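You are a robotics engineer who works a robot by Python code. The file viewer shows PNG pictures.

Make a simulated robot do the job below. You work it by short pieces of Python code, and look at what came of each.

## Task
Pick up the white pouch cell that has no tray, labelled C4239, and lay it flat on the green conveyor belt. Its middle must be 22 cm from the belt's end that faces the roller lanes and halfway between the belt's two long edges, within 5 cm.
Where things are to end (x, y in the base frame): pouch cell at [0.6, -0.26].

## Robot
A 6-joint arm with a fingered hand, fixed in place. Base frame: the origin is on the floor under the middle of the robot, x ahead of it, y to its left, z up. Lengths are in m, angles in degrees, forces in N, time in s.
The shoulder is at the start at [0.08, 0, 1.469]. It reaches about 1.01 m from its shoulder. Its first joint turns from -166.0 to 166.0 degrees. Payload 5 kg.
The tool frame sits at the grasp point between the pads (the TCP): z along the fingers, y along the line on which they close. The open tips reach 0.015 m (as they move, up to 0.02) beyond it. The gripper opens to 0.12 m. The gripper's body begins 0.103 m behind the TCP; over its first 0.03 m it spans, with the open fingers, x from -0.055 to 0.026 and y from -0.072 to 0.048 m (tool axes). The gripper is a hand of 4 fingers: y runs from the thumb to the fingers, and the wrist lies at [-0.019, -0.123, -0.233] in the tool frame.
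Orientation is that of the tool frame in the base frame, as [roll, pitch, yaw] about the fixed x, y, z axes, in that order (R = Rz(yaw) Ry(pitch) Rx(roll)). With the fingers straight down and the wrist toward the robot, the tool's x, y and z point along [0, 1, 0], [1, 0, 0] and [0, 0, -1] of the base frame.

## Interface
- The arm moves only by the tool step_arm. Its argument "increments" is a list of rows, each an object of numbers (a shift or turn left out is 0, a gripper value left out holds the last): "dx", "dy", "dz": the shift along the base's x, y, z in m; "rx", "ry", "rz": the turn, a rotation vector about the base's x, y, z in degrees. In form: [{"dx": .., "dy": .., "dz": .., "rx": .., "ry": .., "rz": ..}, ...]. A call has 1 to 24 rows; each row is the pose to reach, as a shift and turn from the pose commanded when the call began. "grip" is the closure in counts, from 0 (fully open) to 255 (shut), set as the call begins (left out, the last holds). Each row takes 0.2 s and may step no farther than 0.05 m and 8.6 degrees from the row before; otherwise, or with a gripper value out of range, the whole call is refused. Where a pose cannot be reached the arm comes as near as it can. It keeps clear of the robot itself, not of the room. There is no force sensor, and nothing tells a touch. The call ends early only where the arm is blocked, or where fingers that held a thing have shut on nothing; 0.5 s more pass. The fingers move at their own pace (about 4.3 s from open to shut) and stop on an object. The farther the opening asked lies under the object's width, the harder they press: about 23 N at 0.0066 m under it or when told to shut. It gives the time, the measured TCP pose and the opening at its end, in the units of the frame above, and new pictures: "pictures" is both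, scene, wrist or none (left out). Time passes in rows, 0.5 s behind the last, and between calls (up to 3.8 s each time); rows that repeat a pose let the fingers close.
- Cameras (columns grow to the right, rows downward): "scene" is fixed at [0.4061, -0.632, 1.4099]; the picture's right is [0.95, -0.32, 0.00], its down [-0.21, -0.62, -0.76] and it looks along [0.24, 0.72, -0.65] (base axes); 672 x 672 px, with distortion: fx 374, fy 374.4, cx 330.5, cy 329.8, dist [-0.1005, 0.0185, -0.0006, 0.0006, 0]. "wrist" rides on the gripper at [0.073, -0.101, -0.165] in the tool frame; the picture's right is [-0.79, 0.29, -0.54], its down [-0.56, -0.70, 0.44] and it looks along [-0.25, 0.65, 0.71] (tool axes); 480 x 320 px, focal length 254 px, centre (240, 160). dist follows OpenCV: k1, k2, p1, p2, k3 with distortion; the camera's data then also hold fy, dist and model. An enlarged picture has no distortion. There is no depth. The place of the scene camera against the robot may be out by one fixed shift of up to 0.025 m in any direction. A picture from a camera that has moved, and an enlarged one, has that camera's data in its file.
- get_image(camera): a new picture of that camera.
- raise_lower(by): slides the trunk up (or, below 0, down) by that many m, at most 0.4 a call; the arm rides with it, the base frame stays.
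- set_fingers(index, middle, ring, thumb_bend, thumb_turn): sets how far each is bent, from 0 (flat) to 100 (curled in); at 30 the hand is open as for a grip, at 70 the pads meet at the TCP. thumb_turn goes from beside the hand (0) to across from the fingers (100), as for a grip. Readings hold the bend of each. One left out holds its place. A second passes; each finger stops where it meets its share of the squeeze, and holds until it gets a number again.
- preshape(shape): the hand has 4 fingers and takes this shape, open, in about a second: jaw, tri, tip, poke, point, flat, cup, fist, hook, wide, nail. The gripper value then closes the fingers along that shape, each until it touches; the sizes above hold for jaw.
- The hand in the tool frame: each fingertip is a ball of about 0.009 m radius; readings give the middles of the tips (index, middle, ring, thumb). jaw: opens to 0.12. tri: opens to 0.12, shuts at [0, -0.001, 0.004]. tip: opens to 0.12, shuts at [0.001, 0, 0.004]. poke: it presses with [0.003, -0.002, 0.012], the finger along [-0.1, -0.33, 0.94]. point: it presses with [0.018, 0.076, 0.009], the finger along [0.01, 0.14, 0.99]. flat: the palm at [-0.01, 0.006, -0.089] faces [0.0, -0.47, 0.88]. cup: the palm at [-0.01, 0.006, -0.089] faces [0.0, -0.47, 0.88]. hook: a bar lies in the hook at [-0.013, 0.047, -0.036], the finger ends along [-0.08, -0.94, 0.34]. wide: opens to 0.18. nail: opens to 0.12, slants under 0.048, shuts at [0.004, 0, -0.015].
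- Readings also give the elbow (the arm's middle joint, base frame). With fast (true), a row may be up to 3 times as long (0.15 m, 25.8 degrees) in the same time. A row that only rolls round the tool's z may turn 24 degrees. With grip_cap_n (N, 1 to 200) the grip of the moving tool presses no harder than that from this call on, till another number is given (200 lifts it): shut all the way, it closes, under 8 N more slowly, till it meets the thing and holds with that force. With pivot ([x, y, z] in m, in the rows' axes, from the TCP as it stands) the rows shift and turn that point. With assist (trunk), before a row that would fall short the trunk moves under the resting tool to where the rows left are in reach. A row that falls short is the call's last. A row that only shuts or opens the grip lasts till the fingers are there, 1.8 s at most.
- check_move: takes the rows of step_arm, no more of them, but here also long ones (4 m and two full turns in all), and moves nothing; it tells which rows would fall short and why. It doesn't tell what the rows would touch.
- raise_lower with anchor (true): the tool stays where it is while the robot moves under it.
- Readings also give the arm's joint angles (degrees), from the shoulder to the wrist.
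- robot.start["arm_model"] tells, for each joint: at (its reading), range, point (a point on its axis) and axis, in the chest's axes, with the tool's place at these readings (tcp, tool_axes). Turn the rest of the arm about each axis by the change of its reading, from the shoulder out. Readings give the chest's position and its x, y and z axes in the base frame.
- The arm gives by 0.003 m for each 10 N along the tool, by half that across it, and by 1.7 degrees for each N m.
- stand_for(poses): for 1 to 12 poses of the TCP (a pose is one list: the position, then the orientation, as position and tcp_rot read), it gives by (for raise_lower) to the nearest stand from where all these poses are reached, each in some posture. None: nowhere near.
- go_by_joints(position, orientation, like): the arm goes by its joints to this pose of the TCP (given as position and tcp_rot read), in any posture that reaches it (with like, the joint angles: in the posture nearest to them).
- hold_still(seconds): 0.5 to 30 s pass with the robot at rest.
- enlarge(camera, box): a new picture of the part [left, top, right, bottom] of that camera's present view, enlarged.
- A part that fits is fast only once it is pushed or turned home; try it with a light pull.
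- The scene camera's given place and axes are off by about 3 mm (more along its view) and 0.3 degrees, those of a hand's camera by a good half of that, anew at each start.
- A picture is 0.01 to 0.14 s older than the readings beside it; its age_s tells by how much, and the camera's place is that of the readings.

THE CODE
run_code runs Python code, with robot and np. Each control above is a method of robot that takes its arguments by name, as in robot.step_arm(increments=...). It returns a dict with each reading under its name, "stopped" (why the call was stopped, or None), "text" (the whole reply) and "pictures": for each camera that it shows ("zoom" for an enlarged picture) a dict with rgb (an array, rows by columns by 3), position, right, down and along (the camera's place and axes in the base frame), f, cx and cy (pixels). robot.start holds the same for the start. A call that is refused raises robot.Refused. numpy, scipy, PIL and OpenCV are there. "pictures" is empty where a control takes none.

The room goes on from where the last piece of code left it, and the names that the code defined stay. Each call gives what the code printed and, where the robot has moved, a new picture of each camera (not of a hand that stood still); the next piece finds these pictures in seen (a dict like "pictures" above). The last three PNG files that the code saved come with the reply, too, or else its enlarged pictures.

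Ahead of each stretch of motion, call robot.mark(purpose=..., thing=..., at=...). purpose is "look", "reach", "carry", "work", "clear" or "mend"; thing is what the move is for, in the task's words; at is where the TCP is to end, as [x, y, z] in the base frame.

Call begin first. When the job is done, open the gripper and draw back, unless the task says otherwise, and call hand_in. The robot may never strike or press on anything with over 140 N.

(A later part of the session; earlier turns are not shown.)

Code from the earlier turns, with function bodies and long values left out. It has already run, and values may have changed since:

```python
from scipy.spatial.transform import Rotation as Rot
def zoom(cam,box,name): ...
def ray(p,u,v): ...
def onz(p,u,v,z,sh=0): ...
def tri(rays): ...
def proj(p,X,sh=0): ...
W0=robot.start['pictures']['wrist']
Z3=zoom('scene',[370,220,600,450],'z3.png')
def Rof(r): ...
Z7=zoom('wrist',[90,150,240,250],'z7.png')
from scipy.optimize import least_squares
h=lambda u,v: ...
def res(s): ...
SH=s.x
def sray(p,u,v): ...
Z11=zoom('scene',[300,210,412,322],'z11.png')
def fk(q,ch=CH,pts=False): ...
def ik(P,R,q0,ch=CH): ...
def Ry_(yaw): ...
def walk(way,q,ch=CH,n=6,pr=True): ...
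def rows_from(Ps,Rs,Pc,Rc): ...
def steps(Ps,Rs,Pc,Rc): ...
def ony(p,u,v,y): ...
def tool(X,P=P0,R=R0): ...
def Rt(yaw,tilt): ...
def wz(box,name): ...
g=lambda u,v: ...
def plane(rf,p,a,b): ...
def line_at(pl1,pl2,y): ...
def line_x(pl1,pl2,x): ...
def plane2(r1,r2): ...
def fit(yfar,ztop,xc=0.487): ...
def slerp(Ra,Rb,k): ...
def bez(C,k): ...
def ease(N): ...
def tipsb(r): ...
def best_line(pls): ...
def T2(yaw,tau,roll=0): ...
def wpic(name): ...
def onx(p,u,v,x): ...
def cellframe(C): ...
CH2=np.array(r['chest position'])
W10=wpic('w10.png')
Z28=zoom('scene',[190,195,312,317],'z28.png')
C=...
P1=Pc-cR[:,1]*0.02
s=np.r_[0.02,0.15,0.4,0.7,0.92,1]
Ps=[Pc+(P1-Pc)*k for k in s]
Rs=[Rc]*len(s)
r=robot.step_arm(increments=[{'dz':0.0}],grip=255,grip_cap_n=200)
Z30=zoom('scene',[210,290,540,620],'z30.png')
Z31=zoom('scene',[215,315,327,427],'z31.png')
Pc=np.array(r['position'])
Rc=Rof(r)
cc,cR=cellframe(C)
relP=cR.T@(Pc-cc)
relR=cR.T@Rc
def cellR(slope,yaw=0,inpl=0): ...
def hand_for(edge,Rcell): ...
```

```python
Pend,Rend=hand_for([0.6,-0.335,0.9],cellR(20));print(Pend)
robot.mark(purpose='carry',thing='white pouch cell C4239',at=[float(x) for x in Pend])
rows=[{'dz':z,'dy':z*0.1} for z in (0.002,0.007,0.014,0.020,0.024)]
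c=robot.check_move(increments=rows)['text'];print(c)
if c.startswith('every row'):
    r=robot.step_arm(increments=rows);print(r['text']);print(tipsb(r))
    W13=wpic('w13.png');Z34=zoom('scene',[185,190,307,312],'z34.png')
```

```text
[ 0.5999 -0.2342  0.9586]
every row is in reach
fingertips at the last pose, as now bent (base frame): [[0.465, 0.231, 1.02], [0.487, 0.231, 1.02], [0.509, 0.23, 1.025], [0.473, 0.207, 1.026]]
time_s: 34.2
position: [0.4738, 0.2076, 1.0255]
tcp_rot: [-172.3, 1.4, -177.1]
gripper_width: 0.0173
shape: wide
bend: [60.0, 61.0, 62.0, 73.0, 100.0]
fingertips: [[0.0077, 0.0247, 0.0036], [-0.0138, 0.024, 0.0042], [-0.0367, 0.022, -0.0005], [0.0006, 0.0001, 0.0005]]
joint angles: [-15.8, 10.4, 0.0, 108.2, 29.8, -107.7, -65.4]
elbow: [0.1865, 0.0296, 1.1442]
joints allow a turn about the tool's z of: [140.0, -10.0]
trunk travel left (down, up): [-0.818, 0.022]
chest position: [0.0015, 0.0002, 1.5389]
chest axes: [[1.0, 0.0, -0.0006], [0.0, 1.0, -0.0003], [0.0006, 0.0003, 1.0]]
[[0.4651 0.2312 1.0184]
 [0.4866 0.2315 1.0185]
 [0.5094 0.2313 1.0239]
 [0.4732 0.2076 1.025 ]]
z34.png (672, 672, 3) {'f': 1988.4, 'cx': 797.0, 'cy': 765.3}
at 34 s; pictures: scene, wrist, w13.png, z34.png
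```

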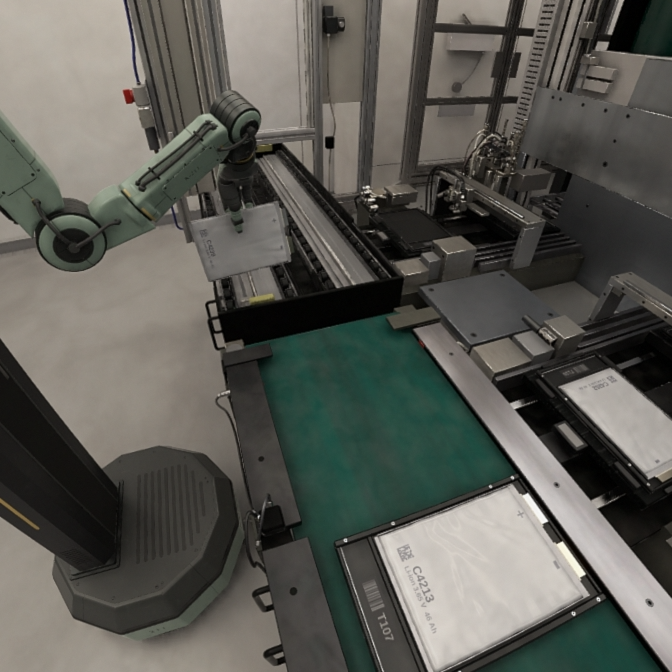

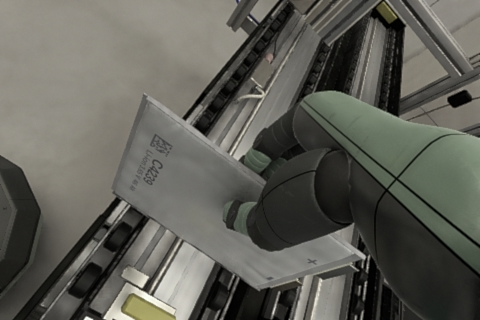

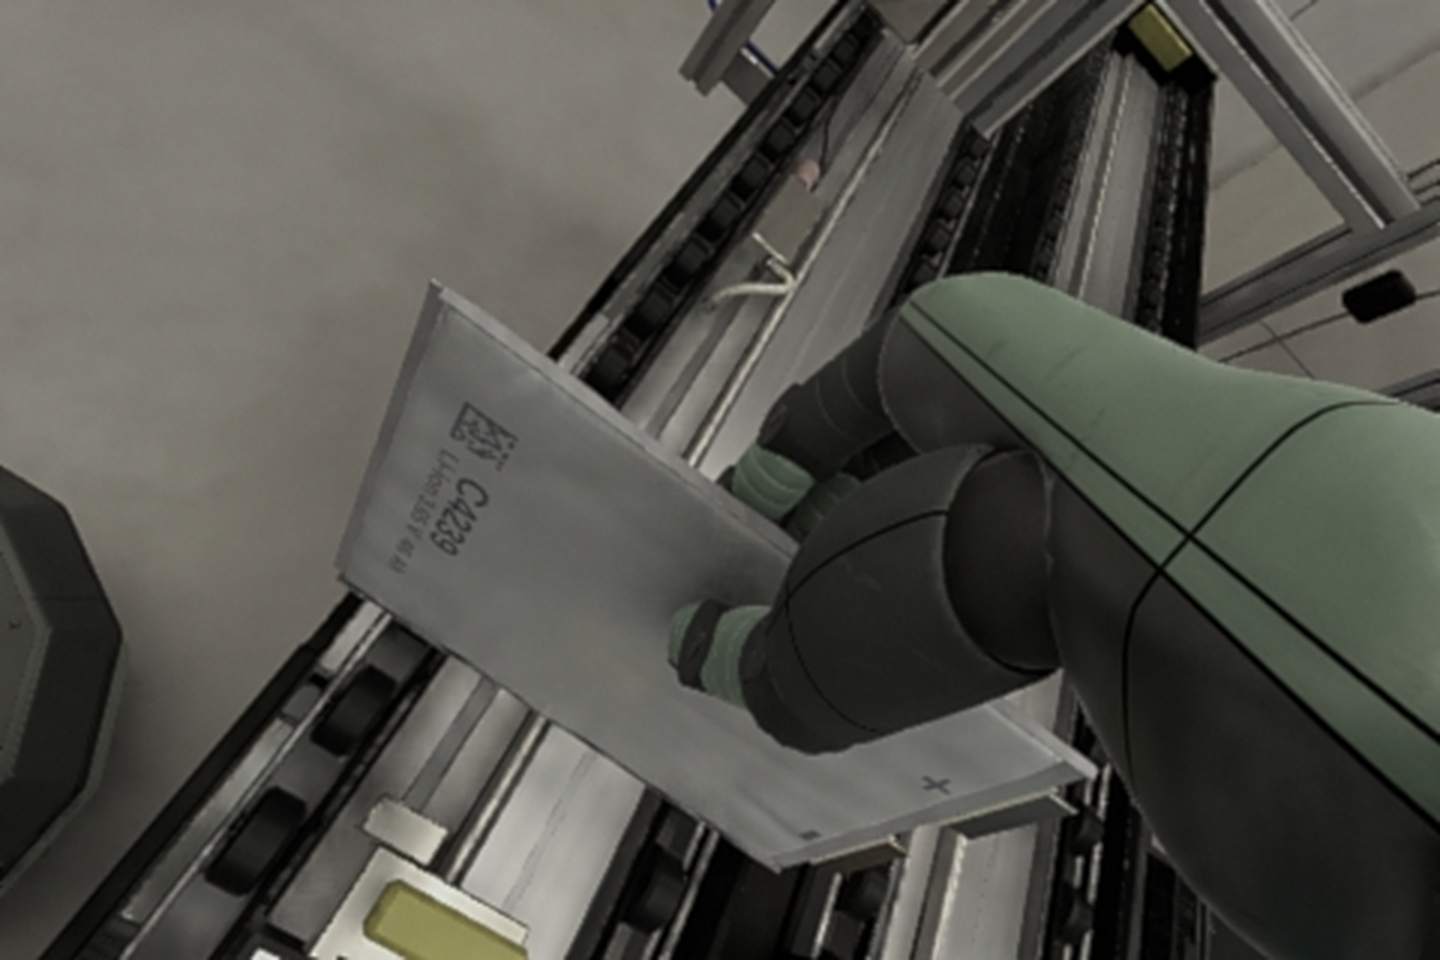

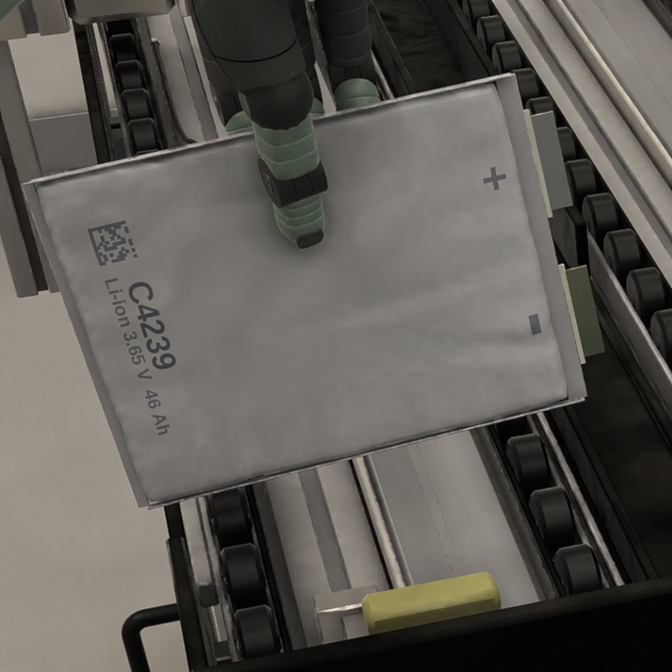

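```python
LC=np.array([[-0.1055,0.0742,0],[0.1055,0.0742,0],[0.1055,-0.0742,0],[-0.1055,-0.0742,0]])
def fitcell(obs,c0,R0_):
    def f(v):
        X=v[:3]+LC@(Rot.from_rotvec(v[3:]).as_matrix()@R0_).T
        return np.concatenate([np.cross(X[i]-o,d) for i,(o,d) in obs])*1000
    s_=least_squares(f,np.r_[c0,0,0,0]);v=s_.x
    R=Rot.from_rotvec(v[3:]).as_matrix()@R0_
    print('cell',v[:3],'euler',Rot.from_matrix(R).as_euler('ZXZ',degrees=True),'rms',np.sqrt(np.mean(s_.fun**2)),'edge',v[:3]+R@[0,-0.075,-0.004])
    return v[:3],R
obs=[(i,sray(Z34,*p)) for i,p in enumerate(((23,183),(514,74),(586,398),(141,507)))]+[(i,ray(W13,*g(*p))) for i,p in enumerate(((432,279),(1098,773),(779,871),(334,566)))]
cc,cR=fitcell(obs,cc,cR)
Pc=np.array(r['position']);Rc=Rof(r)
relP=cR.T@(Pc-cc);relR=cR.T@Rc;print((tipsb(r)-cc)@cR)
from scipy.interpolate import PchipInterpolator as PC
e0=cc+cR@[0,-0.075,-0.004];y0,s0,i0=Rot.from_matrix(cR).as_euler('ZXZ',degrees=True)
N=20;s=ease(N)
E=[bez([e0,e0+[0.005,-0.01,0.05],[0.60,0.0,0.95],[0.60,-0.27,0.955],[0.60,-0.328,0.915]],k) for k in s]
yaw=PC([0,0.4,0.65,1],[y0,-24,-24,-2])(s)
HP=[hand_for(e,cellR(s0+(70-s0)*k**2,y,i0*(1-k))) for e,y,k in zip(E,yaw,s)]
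Ps=[a for a,b in HP];Rs=[b for a,b in HP];print(steps(Ps,Rs,Pc,Rc))
q=np.array(r['joint angles'])
for e,p,R in zip(E,Ps,Rs):
    q,er=ik(p,R,q,CH2);Rl=R@relR.T;X=p-Rl@relP+LC[2:]@Rl.T
    print(X[1].round(3),X[0].round(3),q.round(0),round(er,4))
rows=rows_from(Ps,Rs,Pc,Rc);print(robot.check_move(increments=rows)['text'])
```

```text
cell [0.479  0.2135 0.9835] euler [-3.6998 78.8708  6.2562] rms 0.6578745784554378 edge [0.4864 0.2025 0.9095]
[[-0.0108  0.039  -0.0097]
 [ 0.0105  0.037  -0.0114]
 [ 0.0338  0.0401 -0.0116]
 [-0.001   0.0399  0.0141]]
(np.float64(0.05566173898244032), np.float64(4.2075199911594705))
[0.382 0.204 0.901] [0.591 0.193 0.924] [ -16.   10.    0.  108.   30. -107.  -65.] 0.0
[0.382 0.206 0.905] [0.592 0.188 0.927] [ -16.   10.    0.  109.   29. -108.  -63.] 0.0
[0.385 0.206 0.911] [0.593 0.179 0.933] [ -15.   10.    0.  110.   29. -108.  -61.] 0.0
[0.39  0.203 0.918] [0.597 0.164 0.938] [ -14.   11.    0.  111.   29. -108.  -59.] 0.0
[0.399 0.194 0.925] [0.602 0.142 0.944] [ -12.   11.    0.  111.   29. -109.  -57.] 0.0
[0.411 0.176 0.932] [0.611 0.112 0.949] [  -9.   12.    0.  111.   29. -109.  -56.] 0.0
[0.425 0.149 0.937] [0.621 0.074 0.953] [  -4.   13.    0.  110.   29. -111.  -57.] 0.0
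[0.44  0.111 0.941] [0.634 0.03  0.955] [   1.   15.    0.  108.   30. -112.  -59.] 0.0
[0.454 0.064 0.944] [ 0.648 -0.019  0.957] [   6.   18.    0.  105.   31. -114.  -63.] 0.0
[0.467 0.011 0.945] [ 0.661 -0.072  0.956] [  12.   21.    0.  100.   31. -116.  -69.] 0.0
[ 0.479 -0.044  0.945] [ 0.672 -0.127  0.955] [  17.   25.    0.   94.   30. -117.  -74.] 0.0
[ 0.488 -0.098  0.944] [ 0.681 -0.182  0.952] [  22.   29.    0.   87.   29. -117.  -80.] 0.0
[ 0.493 -0.15   0.942] [ 0.688 -0.23   0.948] [  26.   33.    0.   79.   28. -117.  -86.] 0.0
[ 0.496 -0.198  0.939] [ 0.694 -0.269  0.943] [  28.   37.    0.   71.   25. -116.  -93.] 0.0
[ 0.496 -0.24   0.934] [ 0.699 -0.297  0.938] [  30.   41.    0.   64.   23. -115. -101.] 0.0
[ 0.495 -0.274  0.93 ] [ 0.702 -0.316  0.932] [  31.   44.    0.   57.   20. -114. -108.] 0.0
[ 0.495 -0.299  0.925] [ 0.704 -0.327  0.926] [  32.   46.    0.   52.   18. -112. -113.] 0.0
[ 0.495 -0.315  0.921] [ 0.705 -0.333  0.922] [  32.   47.    0.   49.   17. -111. -117.] 0.0
[ 0.494 -0.325  0.918] [ 0.705 -0.335  0.918] [  32.   48.    0.   47.   15. -111. -120.] 0.0
[ 0.494 -0.328  0.917] [ 0.705 -0.335  0.917] [  32.   48.    0.   47.   15. -111. -121.] 0.0
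would fall short: row 10, 11, 12, 13, 14, 15, 16, 17, 18, 19, 20 (row 10: joint 5 at its end (1 is at the shoulder); short by 0.018 m and 1.0 degrees; another posture of the arm reaches the last pose; with assist the robot looks for a place from which the rows are in reach)
fingertips at the last pose, as now bent (base frame): [[0.591, -0.284, 1.021], [0.613, -0.284, 1.019], [0.635, -0.284, 1.022], [0.6, -0.307, 1.03]]
at 34 s; pictures: scene, wrist
```

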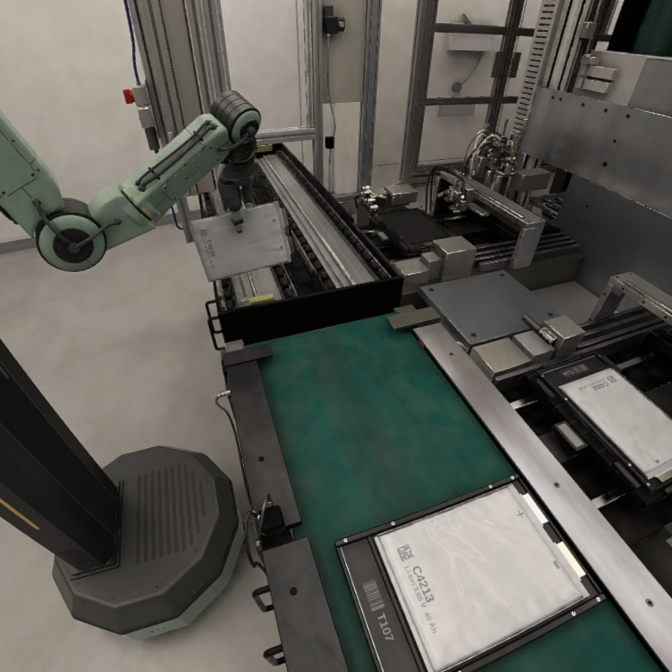

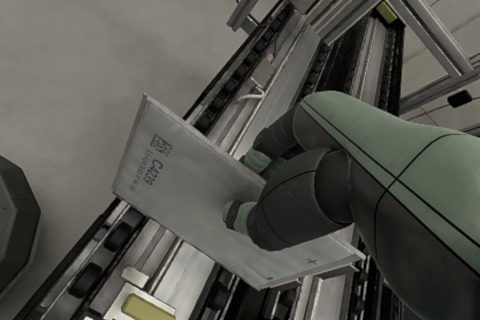

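```python
N=22
tt=np.linspace(0,1,400);B=np.array([bez([e0,e0+[0.005,-0.01,0.05],[0.615,0.06,0.945],[0.61,-0.22,0.935],[0.60,-0.33,0.911]],k) for k in tt])
L=np.r_[0,np.cumsum(np.linalg.norm(np.diff(B,axis=0),axis=1))];s=ease(N)
E=np.c_[[np.interp(s*L[-1],L,B[:,j]) for j in range(3)]].T
yaw=PC([0,0.45,0.7,1],[y0,-30,-28,-2])(s)
HP=[hand_for(e,cellR(s0+(72-s0)*k**3,y,i0*(1-k))) for e,y,k in zip(E,yaw,s)]
Ps=[a for a,b in HP];Rs=[b for a,b in HP];print(steps(Ps,Rs,Pc,Rc))
q=np.array(r['joint angles'])
for e,p,R in zip(E,Ps,Rs):
    q,er=ik(p,R,q,CH2);Rl=R@relR.T;X=p-Rl@relP+LC[2:]@Rl.T
    print(X[1].round(3),X[0].round(3),q.round(0),round(er,4))
rows=rows_from(Ps,Rs,Pc,Rc);print(robot.check_move(increments=rows)['text'])
```

```text
(np.float64(0.03867546094630192), np.float64(4.768668662353647))
[0.382 0.204 0.903] [0.591 0.192 0.926] [ -16.   10.    0.  109.   30. -108.  -65.] 0.0
[0.385 0.202 0.911] [0.594 0.184 0.933] [ -15.   11.    0.  109.   30. -108.  -63.] 0.0
[0.393 0.196 0.92 ] [0.601 0.169 0.941] [ -14.   12.    0.  110.   30. -109.  -62.] 0.0
[0.405 0.186 0.926] [0.611 0.146 0.947] [ -11.   12.    0.  110.   30. -110.  -60.] 0.0
[0.418 0.171 0.931] [0.621 0.118 0.95 ] [  -8.   13.    0.  110.   30. -110.  -59.] 0.0
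[0.433 0.153 0.934] [0.632 0.085 0.952] [  -5.   14.    0.  109.   30. -110.  -58.] 0.0
[0.448 0.13  0.936] [0.642 0.049 0.953] [  -1.   15.    0.  107.   30. -110.  -58.] 0.0
[0.462 0.103 0.937] [0.651 0.011 0.952] [   3.   16.    0.  105.   30. -110.  -59.] 0.0
[0.474 0.071 0.937] [ 0.66  -0.028  0.951] [   7.   18.    0.  103.   30. -110.  -61.] 0.0
[0.485 0.037 0.936] [ 0.669 -0.066  0.949] [  11.   20.    0.  100.   31. -111.  -64.] 0.0
[ 0.493 -0.001  0.935] [ 0.677 -0.104  0.946] [  15.   23.    0.   95.   31. -112.  -67.] 0.0
[ 0.499 -0.039  0.934] [ 0.683 -0.141  0.944] [  19.   25.    0.   91.   31. -112.  -72.] 0.0
[ 0.503 -0.078  0.932] [ 0.689 -0.178  0.94 ] [  22.   28.    0.   86.   31. -113.  -76.] 0.0
[ 0.506 -0.116  0.93 ] [ 0.693 -0.213  0.937] [  25.   31.    0.   80.   30. -113.  -80.] 0.0
[ 0.506 -0.153  0.928] [ 0.696 -0.244  0.933] [  27.   34.    0.   74.   29. -113.  -86.] 0.0
[ 0.504 -0.192  0.925] [ 0.7   -0.27   0.929] [  29.   37.    0.   68.   27. -113.  -93.] 0.0
[ 0.502 -0.229  0.923] [ 0.703 -0.291  0.926] [  31.   41.    0.   61.   25. -112. -100.] 0.0
[ 0.499 -0.262  0.92 ] [ 0.705 -0.308  0.922] [  32.   44.    0.   55.   22. -112. -107.] 0.0
[ 0.497 -0.29   0.918] [ 0.706 -0.321  0.919] [  32.   46.    0.   50.   20. -111. -113.] 0.0
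[ 0.496 -0.312  0.915] [ 0.706 -0.33   0.916] [  33.   48.    0.   45.   18. -110. -118.] 0.0
[ 0.495 -0.325  0.914] [ 0.705 -0.335  0.914] [  33.   50.    0.   43.   17. -109. -121.] 0.0
[ 0.494 -0.33   0.913] [ 0.705 -0.337  0.913] [  33.   50.    0.   42.   16. -109. -122.] 0.0
every row is in reach
fingertips at the last pose, as now bent (base frame): [[0.591, -0.29, 1.019], [0.613, -0.289, 1.017], [0.635, -0.289, 1.019], [0.6, -0.313, 1.027]]
at 34 s; pictures: scene, wrist
```

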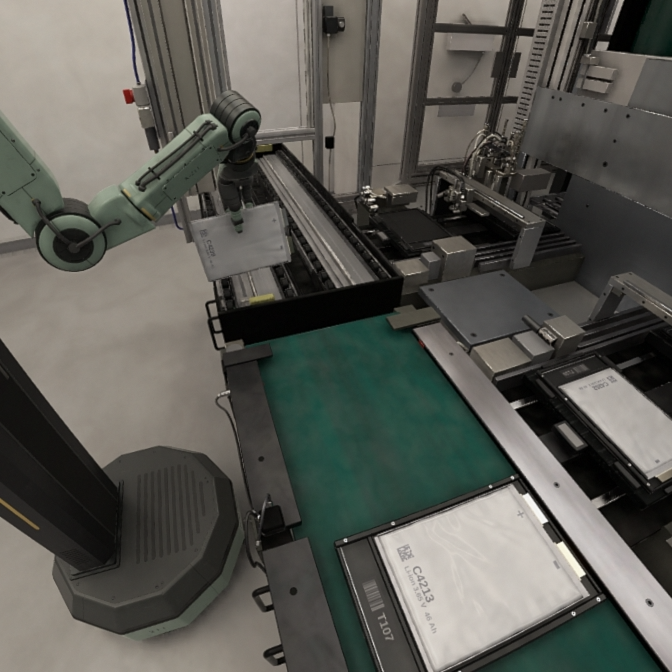

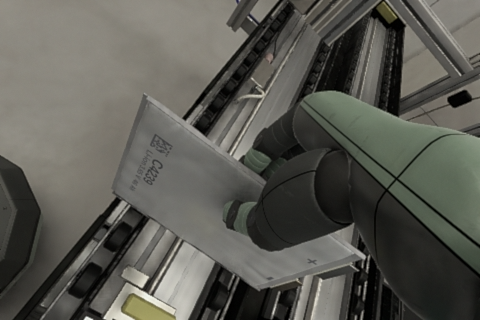

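```python
robot.mark(purpose='carry',thing='white pouch cell C4239',at=[float(x) for x in Pend])
r=robot.step_arm(increments=rows);print(r['text']);print(tipsb(r))
W14=wpic('w14.png');Z35=zoom('scene',[270,270,540,540],'z35.png')
Pc=np.array(r['position']);Rc=Rof(r);Rl=Rc@relR.T;cl=Pc-Rl@relP
for c in cl+LC@Rl.T: print(c,proj(Z35,c,SH),proj(W14,c)*3)
```

```text
time_s: 39.3
position: [0.601, -0.3129, 1.0289]
tcp_rot: [-166.1, -5.5, -177.4]
gripper_width: 0.0169
shape: wide
bend: [60.0, 62.0, 63.0, 73.0, 100.0]
fingertips: [[0.0067, 0.0237, 0.004], [-0.014, 0.023, 0.0036], [-0.0351, 0.0216, 0.0001], [-0.0005, -0.0004, 0.0009]]
joint angles: [33.3, 50.3, 0.0, 41.5, 16.4, -109.2, -121.7]
elbow: [0.3623, -0.1843, 1.309]
joints allow a turn about the tool's z of: [260.0, -10.0]
trunk travel left (down, up): [-0.818, 0.022]
chest position: [0.0023, -0.0005, 1.5393]
chest axes: [[1.0, 0.0, -0.0007], [0.0, 1.0, 0.0005], [0.0007, -0.0005, 1.0]]
[[ 0.5924 -0.2912  1.02  ]
 [ 0.6131 -0.2909  1.0186]
 [ 0.6344 -0.2904  1.0203]
 [ 0.6015 -0.3135  1.0281]]
z35.png (672, 672, 3) {'f': 878.5, 'cx': 147.4, 'cy': 145.1}
[ 0.497  -0.2849  1.0571] [ 83.6258 219.552 ] [440.4813 279.5169]
[ 0.7078 -0.293   1.0564] [425.22   149.0728] [1103.8208  779.2055]
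[ 0.7056 -0.3388  0.9153] [416.1781 351.4633] [786.7404 875.2263]
[ 0.4948 -0.3307  0.9159] [110.8939 431.3707] [333.5495 567.6618]
at 39 s; pictures: scene, wrist, w14.png, z35.png
```

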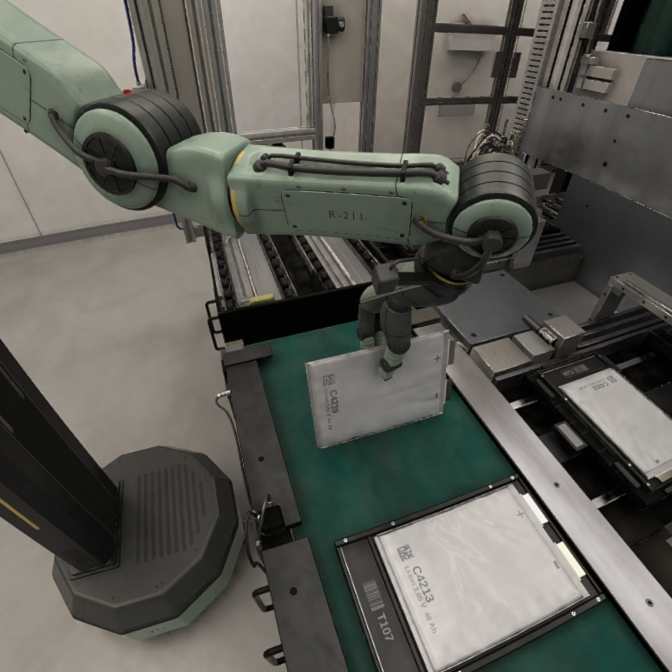

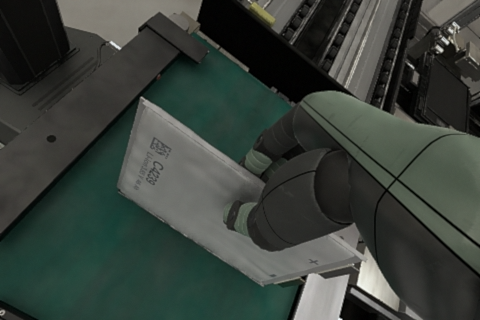

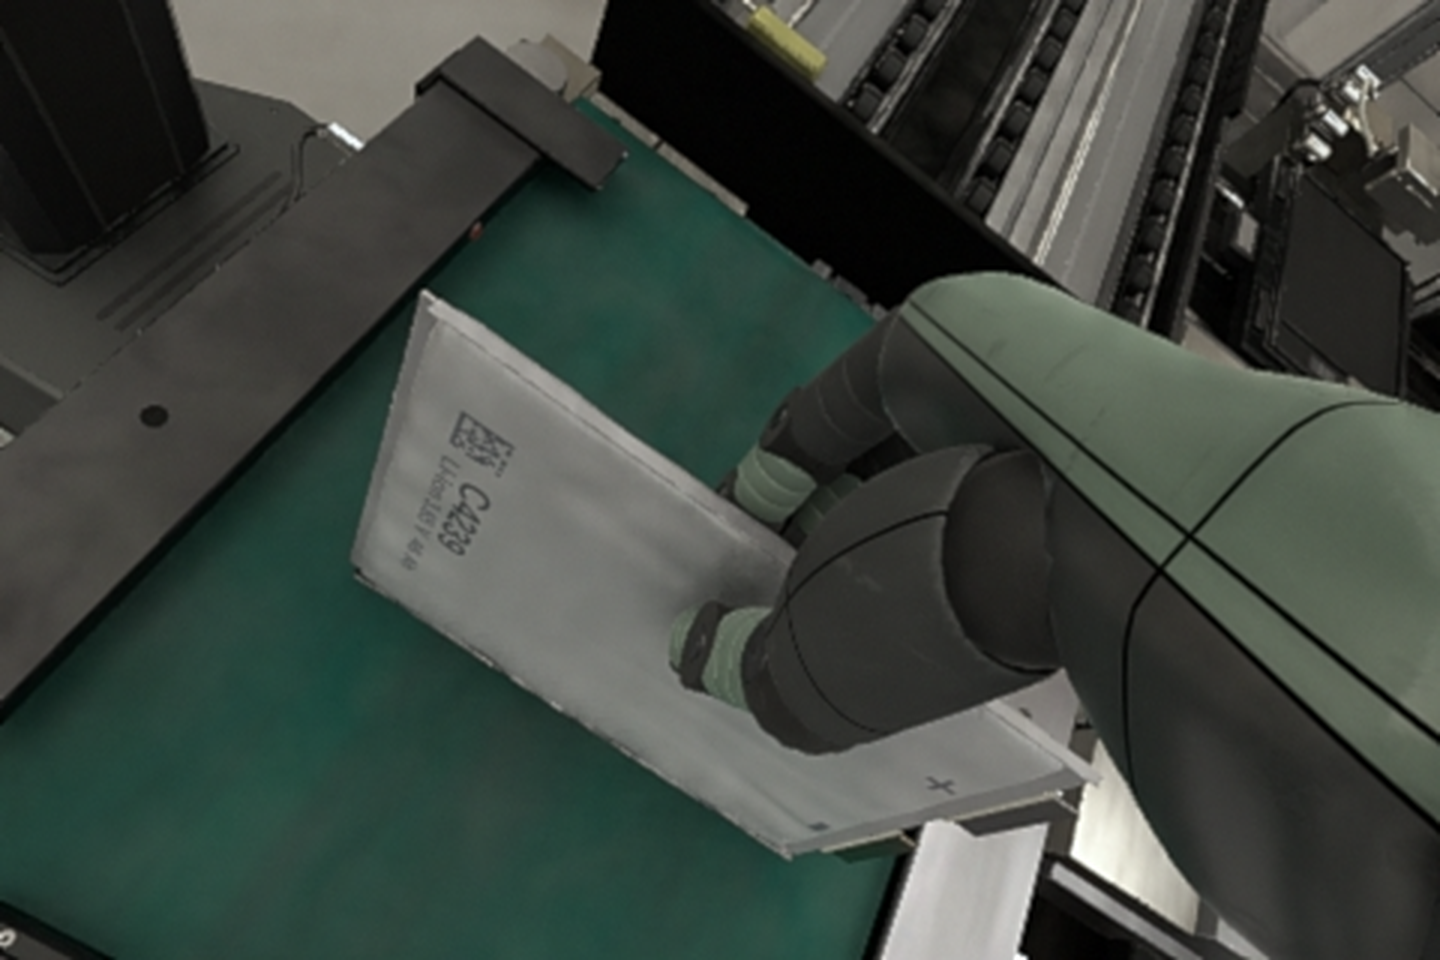

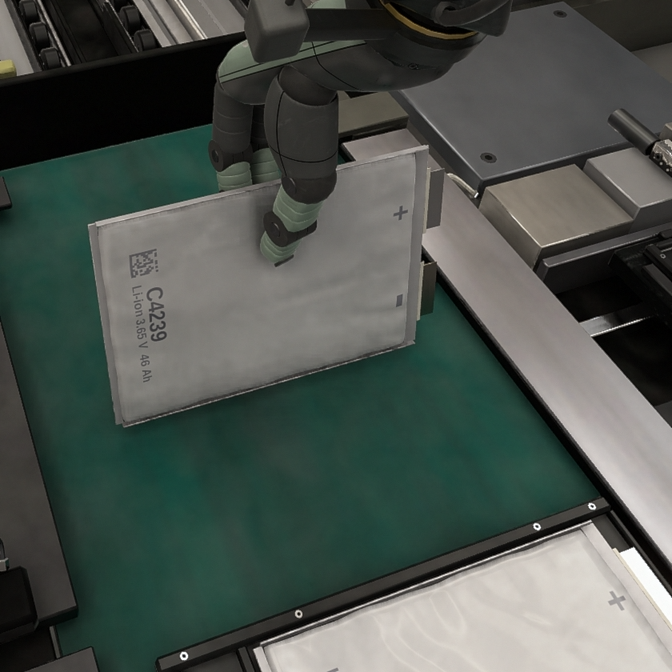

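```python
obs=[(i,sray(Z35,*p)) for i,p in enumerate(((87,224),(429,145),(415,344),(115,425)))]+[(i,ray(W14,*g(*p))) for i,p in enumerate(((423,288),(1101,778),(789,857),(350,560)))]
cc,cR=fitcell(obs,cl,Rl);print(cc+LC@cR.T,(tipsb(r)-cc)@cR)
print('rail dot',tri([sray(Z30,111,322),ray(W14,*g(154,416))]),'rail screw',tri([sray(Z3,223.5,386),ray(W14,*g(1024,712))]))
from scipy.ndimage import gaussian_filter as gf, map_coordinates as mc
def ortho(p,z,sh,xs,ys):
    X,Y=np.meshgrid(xs,ys);Q=np.stack([X,Y,np.full_like(X,z)],-1)-(p['position']+sh)
    u=p['f']*(Q@p['right'])/(Q@p['along'])+p['cx']-.5;v=p['f']*(Q@p['down'])/(Q@p['along'])+p['cy']-.5
    im=p['rgb'].astype(float);a=mc(gf(im[...,0],1)/(gf(im[...,1],1)+1),[v,u],order=1,mode='nearest');return gf(a,2)-gf(a,12)
for xs,ys in ((np.arange(0.48,0.62,0.001),np.arange(-0.44,-0.36,0.001)),(np.arange(0.50,0.58,0.001),np.arange(-0.2,-0.11,0.001))):
    sc=[(np.corrcoef(ortho(Z30,z,SH,xs,ys).ravel(),ortho(W14,z,0,xs,ys).ravel())[0,1],z) for z in np.arange(0.88,0.915,0.001)];print(max(sc))
xs,ys=np.arange(0.60,0.70,0.001),np.arange(-0.2,-0.09,0.001)
print(max((np.corrcoef(ortho(Z30,z,SH,xs,ys).ravel(),ortho(W0,z,0,xs,ys).ravel())[0,1],z) for z in np.arange(0.88,0.915,0.001)))
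```

```text
cell [ 0.6024 -0.31    0.9855] euler [-1.5917 75.2822  0.2305] rms 1.1422277208924179 edge [ 0.6022 -0.3252  0.9119]
[[ 0.4971 -0.2884  1.0568]
 [ 0.7081 -0.294   1.0577]
 [ 0.7076 -0.3317  0.9141]
 [ 0.4967 -0.3261  0.9133]] [[-0.0103  0.0381 -0.0092]
 [ 0.0103  0.0369 -0.0104]
 [ 0.0317  0.0387 -0.011 ]
 [-0.0007  0.0403  0.0142]]
rail dot (array([ 0.416 , -0.3205,  0.9185]), [np.float64(0.0010001737571320546), np.float64(0.0010001737571320227)]) rail screw (array([ 0.801 , -0.2116,  0.9046]), [np.float64(0.0020066413839982962), np.float64(0.0020066413839981475)])
(np.float64(0.8995251765106819), np.float64(0.905))
(np.float64(0.9632260889613745), np.float64(0.91))
(np.float64(0.9000356110435731), np.float64(0.903))
at 39 s; pictures: none, as the robot has not moved
```

```python
Pc=np.array(r['position']);Rc=Rof(r)
relP=cR.T@(Pc-cc);relR=cR.T@Rc
e0=cc+cR@[0,-0.075,-0.004];y0,s0,i0=Rot.from_matrix(cR).as_euler('ZXZ',degrees=True)
e1=np.array([0.599,-0.337,0.8995])
ke=[0.15,0.45,0.75,0.95,1,1,1,1,1,1,1];kxy=[0.25,0.65,0.92,1,1,1,1,1,1,1,1]
sl=[75,74.3,73,71,67.5,62.5,57,52,48,45.7,45]
HP=[hand_for(e0+(e1-e0)*[b,b,a],cellR(t,y0*(1-b),i0*(1-b))) for a,b,t in zip(ke,kxy,sl)]
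Ps=[a for a,b in HP];Rs=[b for a,b in HP];rows=rows_from(Ps,Rs,Pc,Rc)
c=robot.check_move(increments=rows)['text'];print(c)
if c.startswith('every row'):
    robot.mark(purpose='carry',thing='white pouch cell C4239',at=[0.6,-0.228,0.944])
    r=robot.step_arm(increments=rows);print(r['text']);print(tipsb(r))
    W15=wpic('w15.png');Z36=zoom('scene',[270,270,490,490],'z36.png')
    Pc=np.array(r['position']);Rc=Rof(r);Rl=Rc@relR.T;cl=Pc-Rl@relP
    for c in cl+LC@Rl.T: print(c,proj(Z36,c,SH),proj(W15,c)*3)
```

```text
every row is in reach
fingertips at the last pose, as now bent (base frame): [[0.588, -0.253, 0.975], [0.609, -0.252, 0.973], [0.631, -0.251, 0.974], [0.598, -0.268, 0.993]]
time_s: 42.1
position: [0.5969, -0.2665, 0.9941]
tcp_rot: [-135.8, -7.1, -179.1]
gripper_width: 0.0173
shape: wide
bend: [60.0, 61.0, 62.0, 73.0, 100.0]
fingertips: [[0.0079, 0.024, 0.004], [-0.014, 0.023, 0.0036], [-0.0349, 0.0217, -0.0003], [0.001, -0.0012, 0.0014]]
joint angles: [18.7, 33.4, 0.0, 66.8, -9.4, -104.3, -111.9]
elbow: [0.324, -0.0837, 1.2229]
joints allow a turn about the tool's z of: [220.0, -50.0]
trunk travel left (down, up): [-0.818, 0.022]
chest position: [-0.0002, 0.0001, 1.5394]
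chest axes: [[1.0, 0.0, -0.0004], [0.0, 1.0, 0.0], [0.0004, 0.0, 1.0]]
[[ 0.5864 -0.2522  0.9756]
 [ 0.6083 -0.2523  0.9739]
 [ 0.6294 -0.2502  0.975 ]
 [ 0.5959 -0.2684  0.9941]]
z36.png (672, 672, 3) {'f': 1105.4, 'cx': 182.8, 'cy': 180.4}
[ 0.4924 -0.2338  1.0078] [ 70.93  275.906] [440.0876 288.8127]
[ 0.7034 -0.2331  1.0075] [446.6661 186.2521] [1112.395   779.4088]
[ 0.7037 -0.3378  0.9024] [512.0286 453.8926] [800.4514 857.6199]
[ 0.4927 -0.3385  0.9027] [138.1466 570.1056] [352.2951 560.8728]
at 42 s; pictures: scene, wrist, w15.png, z36.png
```

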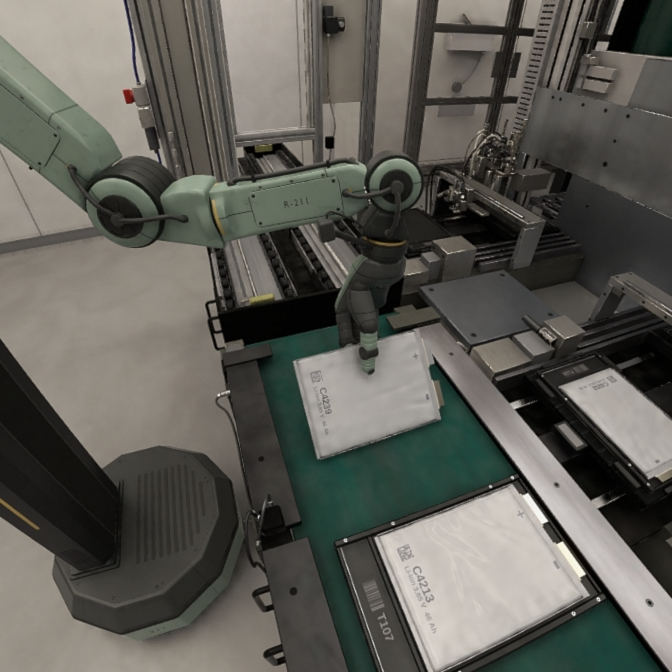

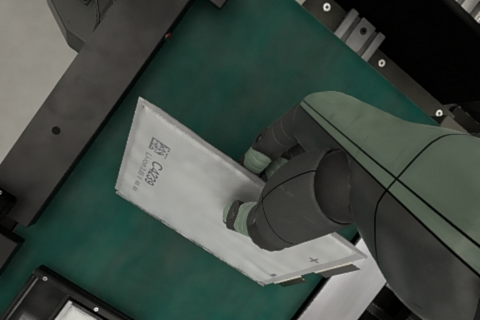

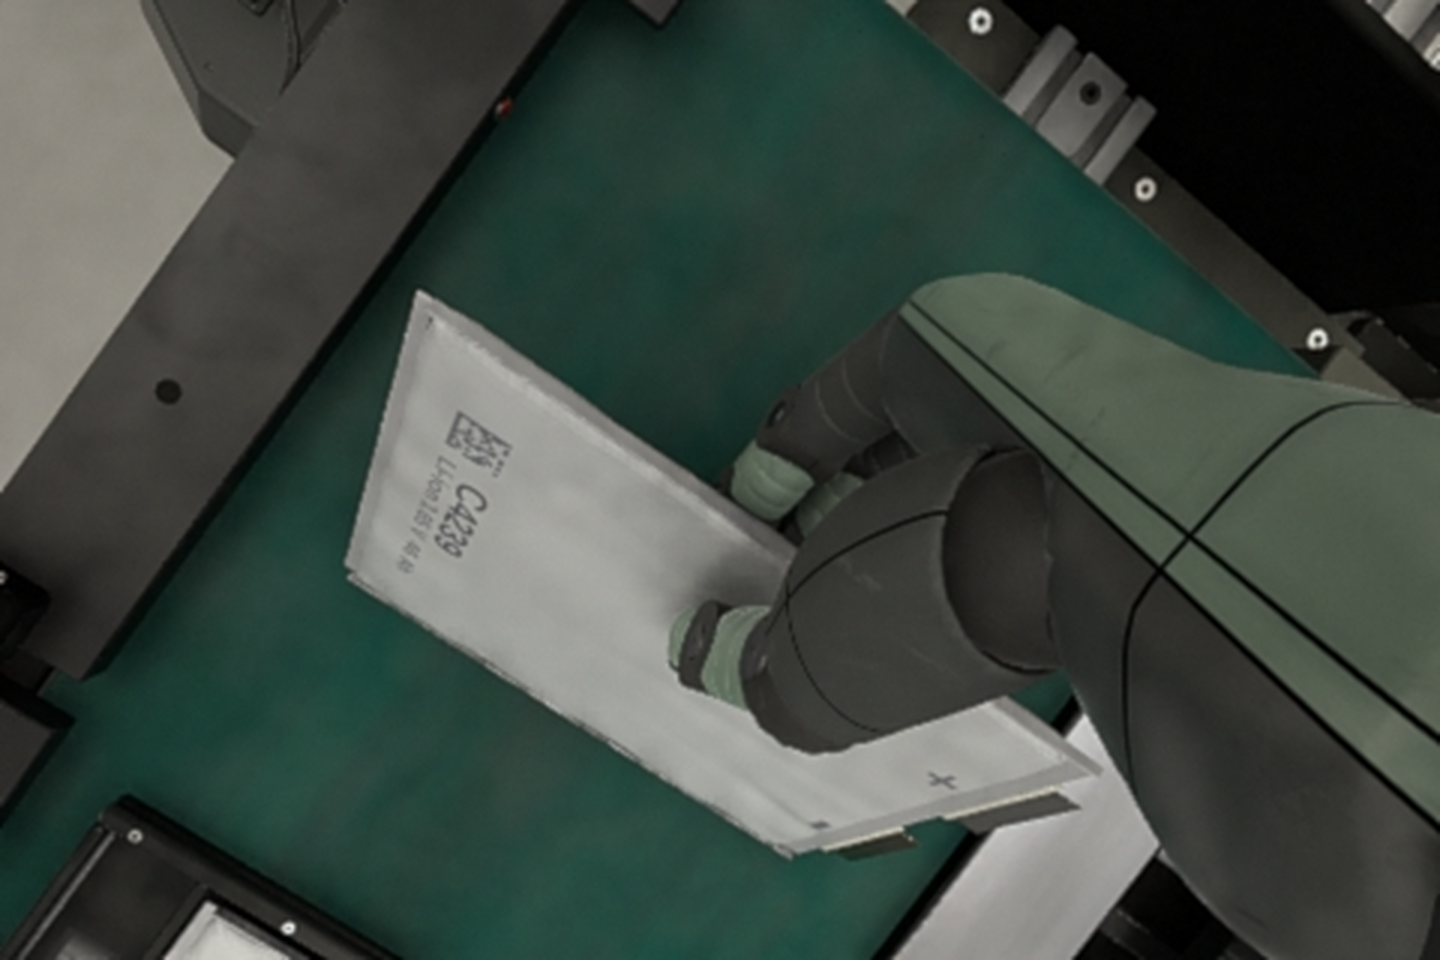

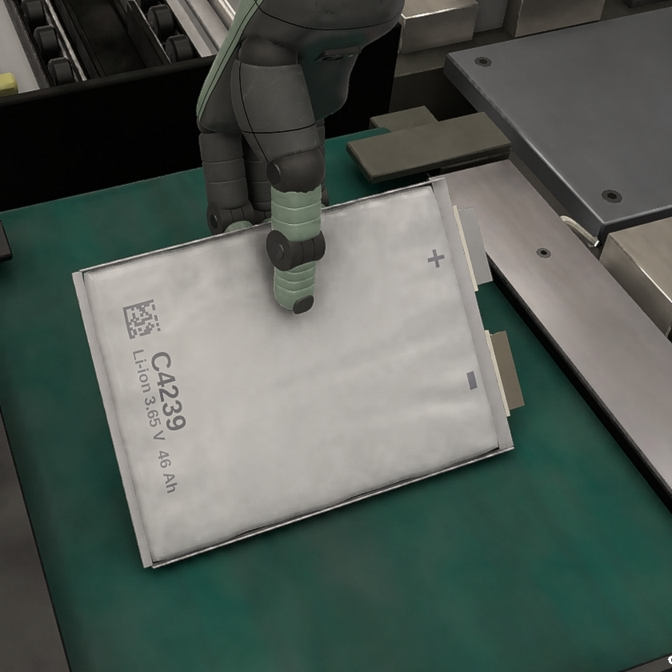

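```python
obs=[(i,sray(Z36,*p)) for i,p in enumerate(((72,272),(444,178),(513,449),(144,567)))]+[(i,ray(W15,*g(*p))) for i,p in enumerate(((417,289),(1104,772),(791,857),(345,565)))]
cc,cR=fitcell(obs,cl,Rl);print(cc+LC@cR.T,(tipsb(r)-cc)@cR)
hy=(cc+cR@[0,-0.075,-0.004])[1]
Pc=np.array(r['position']);Rc=Rof(r)
TO=np.array([[0.008,0.044,0.0052],[-0.014,0.044,0.005],[-0.0355,0.044,0.0],[0,-0.044,0.002]]);tm=TO[1]
R1=Rot.from_euler('xyz',[-140,-4.8,180],degrees=True).as_matrix()
t0=Pc+Rc@tm;print(t0-[0,hy,0],TO@R1.T)
path=[(0.002,-0.002),(0.006,-0.007),(0.012,-0.014),(0.018,-0.022),(0.024,-0.030)]
pts=[t0+[0,a,b] for a,b in path]+[np.array([t0[0],hy+a,b]) for a,b in ((0.129,0.923),(0.133,0.917),(0.137,0.913),(0.141,0.911),(0.145,0.9105),(0.149,0.9105),(0.153,0.9105),(0.157,0.9105),(0.161,0.9105),(0.167,0.911),(0.175,0.913),(0.182,0.916))]
ks=np.r_[ease(9),np.ones(len(pts)-9)]
Rs=[slerp(Rc,R1,k) for k in ks];Ps=[p-R@tm for p,R in zip(pts,Rs)]
print(np.array(pts))
rows=rows_from(Ps,Rs,Pc,Rc);print(robot.check_move(increments=rows)['text'],Ps[-1]+np.array(r['fingertips'])@R1.T)
```

```text
cell [ 0.5969 -0.2866  0.9588] euler [ 1.635  45.0373 -0.8522] rms 1.4702151019953904 edge [ 0.5972 -0.3368  0.9029]
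[[ 0.491  -0.2361  1.0124]
 [ 0.702  -0.2323  1.0102]
 [ 0.7028 -0.3372  0.9052]
 [ 0.4918 -0.341   0.9074]] [[-0.01    0.0363 -0.0126]
 [ 0.0118  0.0349 -0.0133]
 [ 0.033   0.037  -0.0136]
 [-0.001   0.0379  0.012 ]]
[0.6061 0.0985 0.9584] [[-0.0107  0.0304 -0.0315]
 [ 0.0113  0.0305 -0.0332]
 [ 0.033   0.0337 -0.0312]
 [ 0.0022 -0.035   0.0267]]
[[ 0.6061 -0.2363  0.9564]
 [ 0.6061 -0.2323  0.9514]
 [ 0.6061 -0.2263  0.9444]
 [ 0.6061 -0.2203  0.9364]
 [ 0.6061 -0.2143  0.9284]
 [ 0.6061 -0.2078  0.923 ]
 [ 0.6061 -0.2038  0.917 ]
 [ 0.6061 -0.1998  0.913 ]
 [ 0.6061 -0.1958  0.911 ]
 [ 0.6061 -0.1918  0.9105]
 [ 0.6061 -0.1878  0.9105]
 [ 0.6061 -0.1838  0.9105]
 [ 0.6061 -0.1798  0.9105]
 [ 0.6061 -0.1758  0.9105]
 [ 0.6061 -0.1698  0.911 ]
 [ 0.6061 -0.1618  0.913 ]
 [ 0.6061 -0.1548  0.916 ]]
every row is in reach
fingertips at the last pose, as now bent (base frame): [[0.586, -0.17, 0.931], [0.608, -0.17, 0.93], [0.63, -0.169, 0.931], [0.595, -0.187, 0.948]] [[ 0.5854 -0.1695  0.9314]
 [ 0.6073 -0.17    0.9305]
 [ 0.6285 -0.1685  0.9326]
 [ 0.5938 -0.1871  0.949 ]]
at 42 s; pictures: scene, wrist
```

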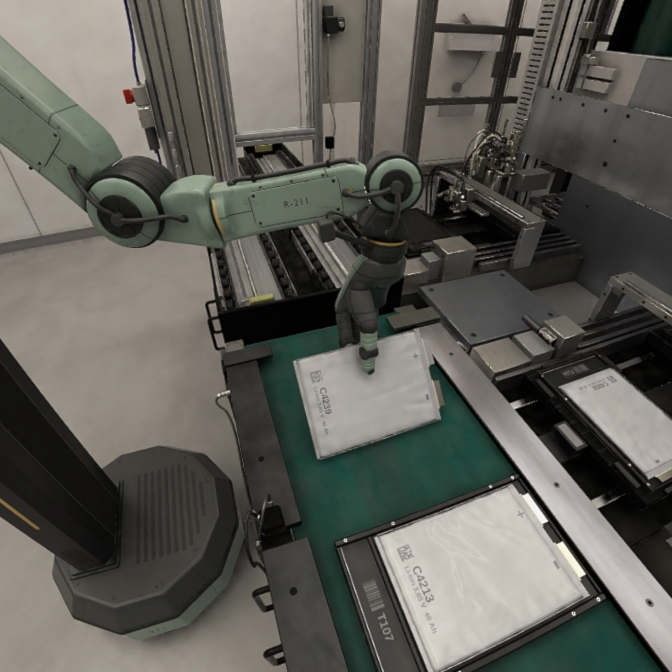

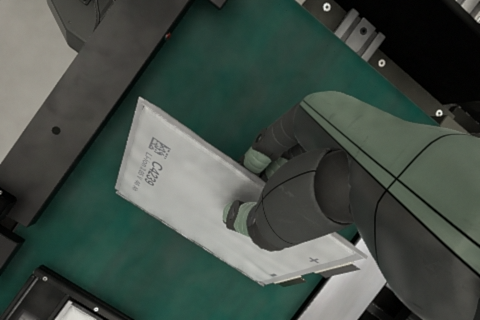

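```python
pts=[t0+[0,a,b] for a,b in [(0.001,-0.001),(0.004,-0.004),(0.009,-0.010),(0.015,-0.018),(0.021,-0.026)]]+[np.array([t0[0],hy+a,b]) for a,b in ((0.125,0.9255),(0.129,0.920),(0.132,0.9165),(0.133,0.9155))]
ks=ease(9);Rs=[slerp(Rc,R1,k) for k in ks];Ps=[p-R@tm for p,R in zip(pts,Rs)]
robot.mark(purpose='carry',thing='white pouch cell C4239',at=[float(x) for x in Ps[-1]])
r=robot.step_arm(increments=rows_from(Ps,Rs,Pc,Rc),grip=155);print(r['text']);print(tipsb(r))
W16=wpic('w16.png');Z37=zoom('scene',[270,270,490,490],'z37.png')
```

```text
time_s: 44.3
position: [0.5962, -0.2333, 0.9499]
tcp_rot: [-140.1, -5.0, -180.0]
gripper_width: 0.0788
shape: wide
bend: [39.0, 44.0, 44.0, 46.0, 100.0]
fingertips: [[0.0086, 0.0562, 0.0053], [-0.0135, 0.0479, 0.0038], [-0.0366, 0.049, -0.0007], [-0.0004, -0.0454, 0.0031]]
joint angles: [17.8, 31.1, 0.0, 64.4, -4.3, -99.4, -108.4]
elbow: [0.3102, -0.073, 1.2115]
joints allow a turn about the tool's z of: [210.0, -40.0]
trunk travel left (down, up): [-0.818, 0.022]
chest position: [-0.0004, 0.0005, 1.5394]
chest axes: [[1.0, 0.0001, -0.0003], [-0.0001, 1.0, -0.0003], [0.0003, 0.0003, 1.0]]
[[ 0.5841 -0.1936  0.9107]
 [ 0.6067 -0.199   0.9152]
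 [ 0.63   -0.1953  0.9159]
 [ 0.5989 -0.2701  0.9765]]
z37.png (672, 672, 3) {'f': 1105.4, 'cx': 182.8, 'cy': 180.4}
at 45 s; pictures: scene, wrist, w16.png, z37.png
```

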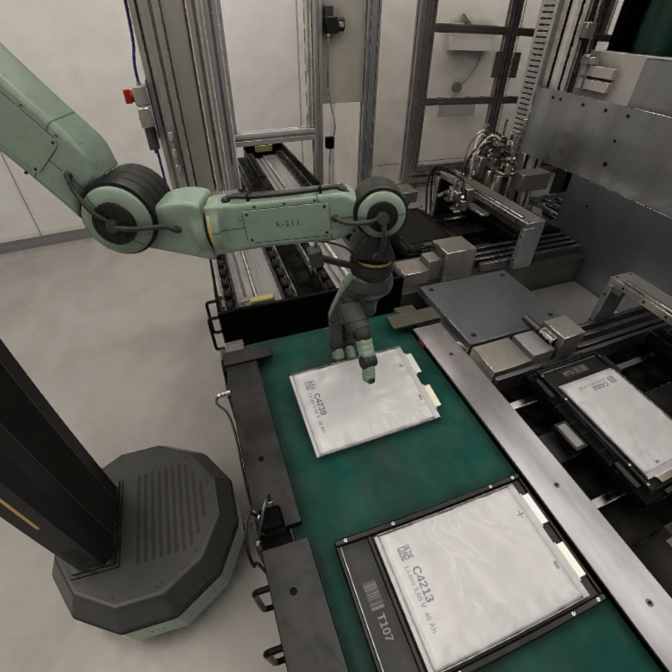

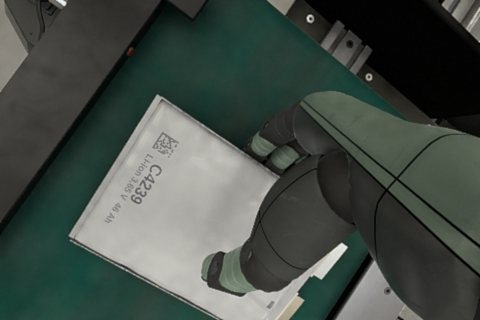

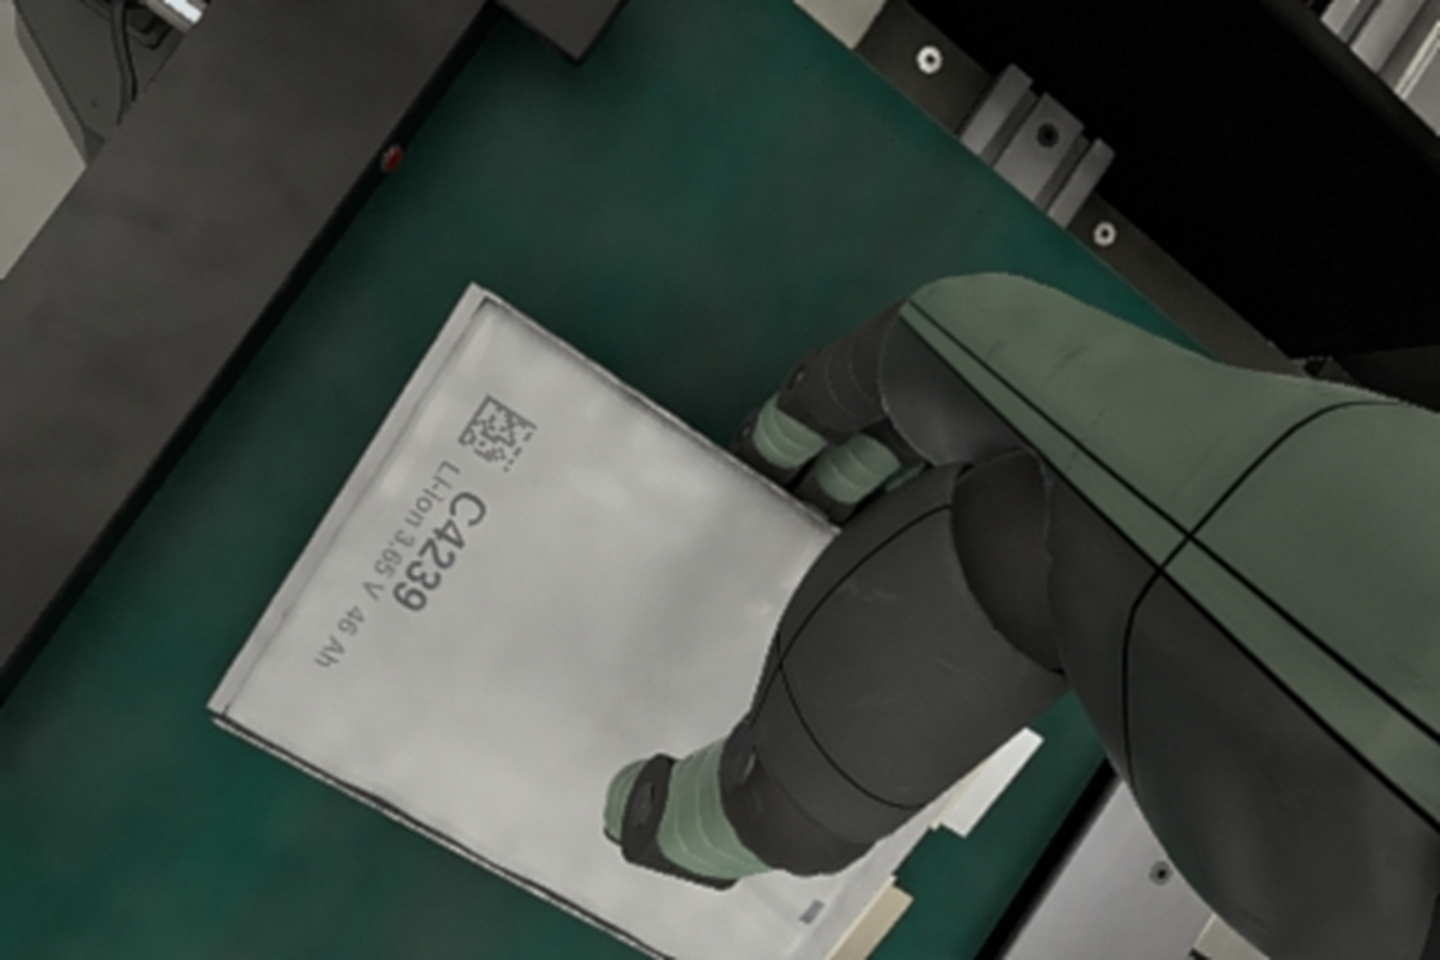

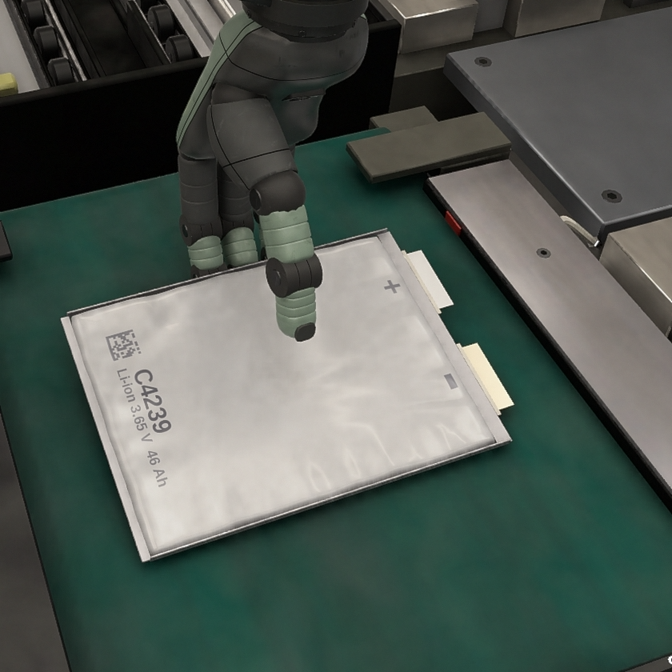

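```python
Pc=np.array(r['position'])
rows=[{'dy':a,'dz':b} for a,b in ((0.002,-0.001),(0.006,-0.002),(0.010,-0.002),(0.014,-0.002),(0.018,-0.0025),(0.022,-0.003),(0.026,-0.003),(0.030,-0.003),(0.036,-0.002),(0.043,0.0))]
robot.mark(purpose='clear',thing='white pouch cell C4239',at=[float(x) for x in Pc+[0,0.043,0]])
r=robot.step_arm(increments=rows);print(r['text']);print(tipsb(r))
W17=wpic('w17.png');Z38=zoom('scene',[270,270,490,490],'z38.png')
```

```text
time_s: 47.5
position: [0.5963, -0.1908, 0.949]
tcp_rot: [-140.1, -4.9, 179.9]
gripper_width: 0.0758
shape: wide
bend: [39.0, 47.0, 47.0, 47.0, 100.0]
fingertips: [[0.008, 0.0549, 0.005], [-0.0135, 0.0436, 0.0051], [-0.0352, 0.0448, 0.0004], [-0.0004, -0.0454, 0.0031]]
joint angles: [13.7, 29.1, 0.0, 67.7, -4.0, -100.9, -104.4]
elbow: [0.3038, -0.0541, 1.2034]
joints allow a turn about the tool's z of: [200.0, -50.0]
trunk travel left (down, up): [-0.818, 0.022]
chest position: [-0.0007, -0.0, 1.5394]
chest axes: [[1.0, 0.0, -0.0001], [0.0, 1.0, 0.0], [0.0001, 0.0, 1.0]]
[[ 0.5851 -0.1519  0.9108]
 [ 0.6071 -0.1606  0.9161]
 [ 0.629  -0.1567  0.9171]
 [ 0.5989 -0.2276  0.9756]]
z38.png (672, 672, 3) {'f': 1105.4, 'cx': 182.8, 'cy': 180.4}
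at 47 s; pictures: scene, wrist, w17.png, z38.png
```

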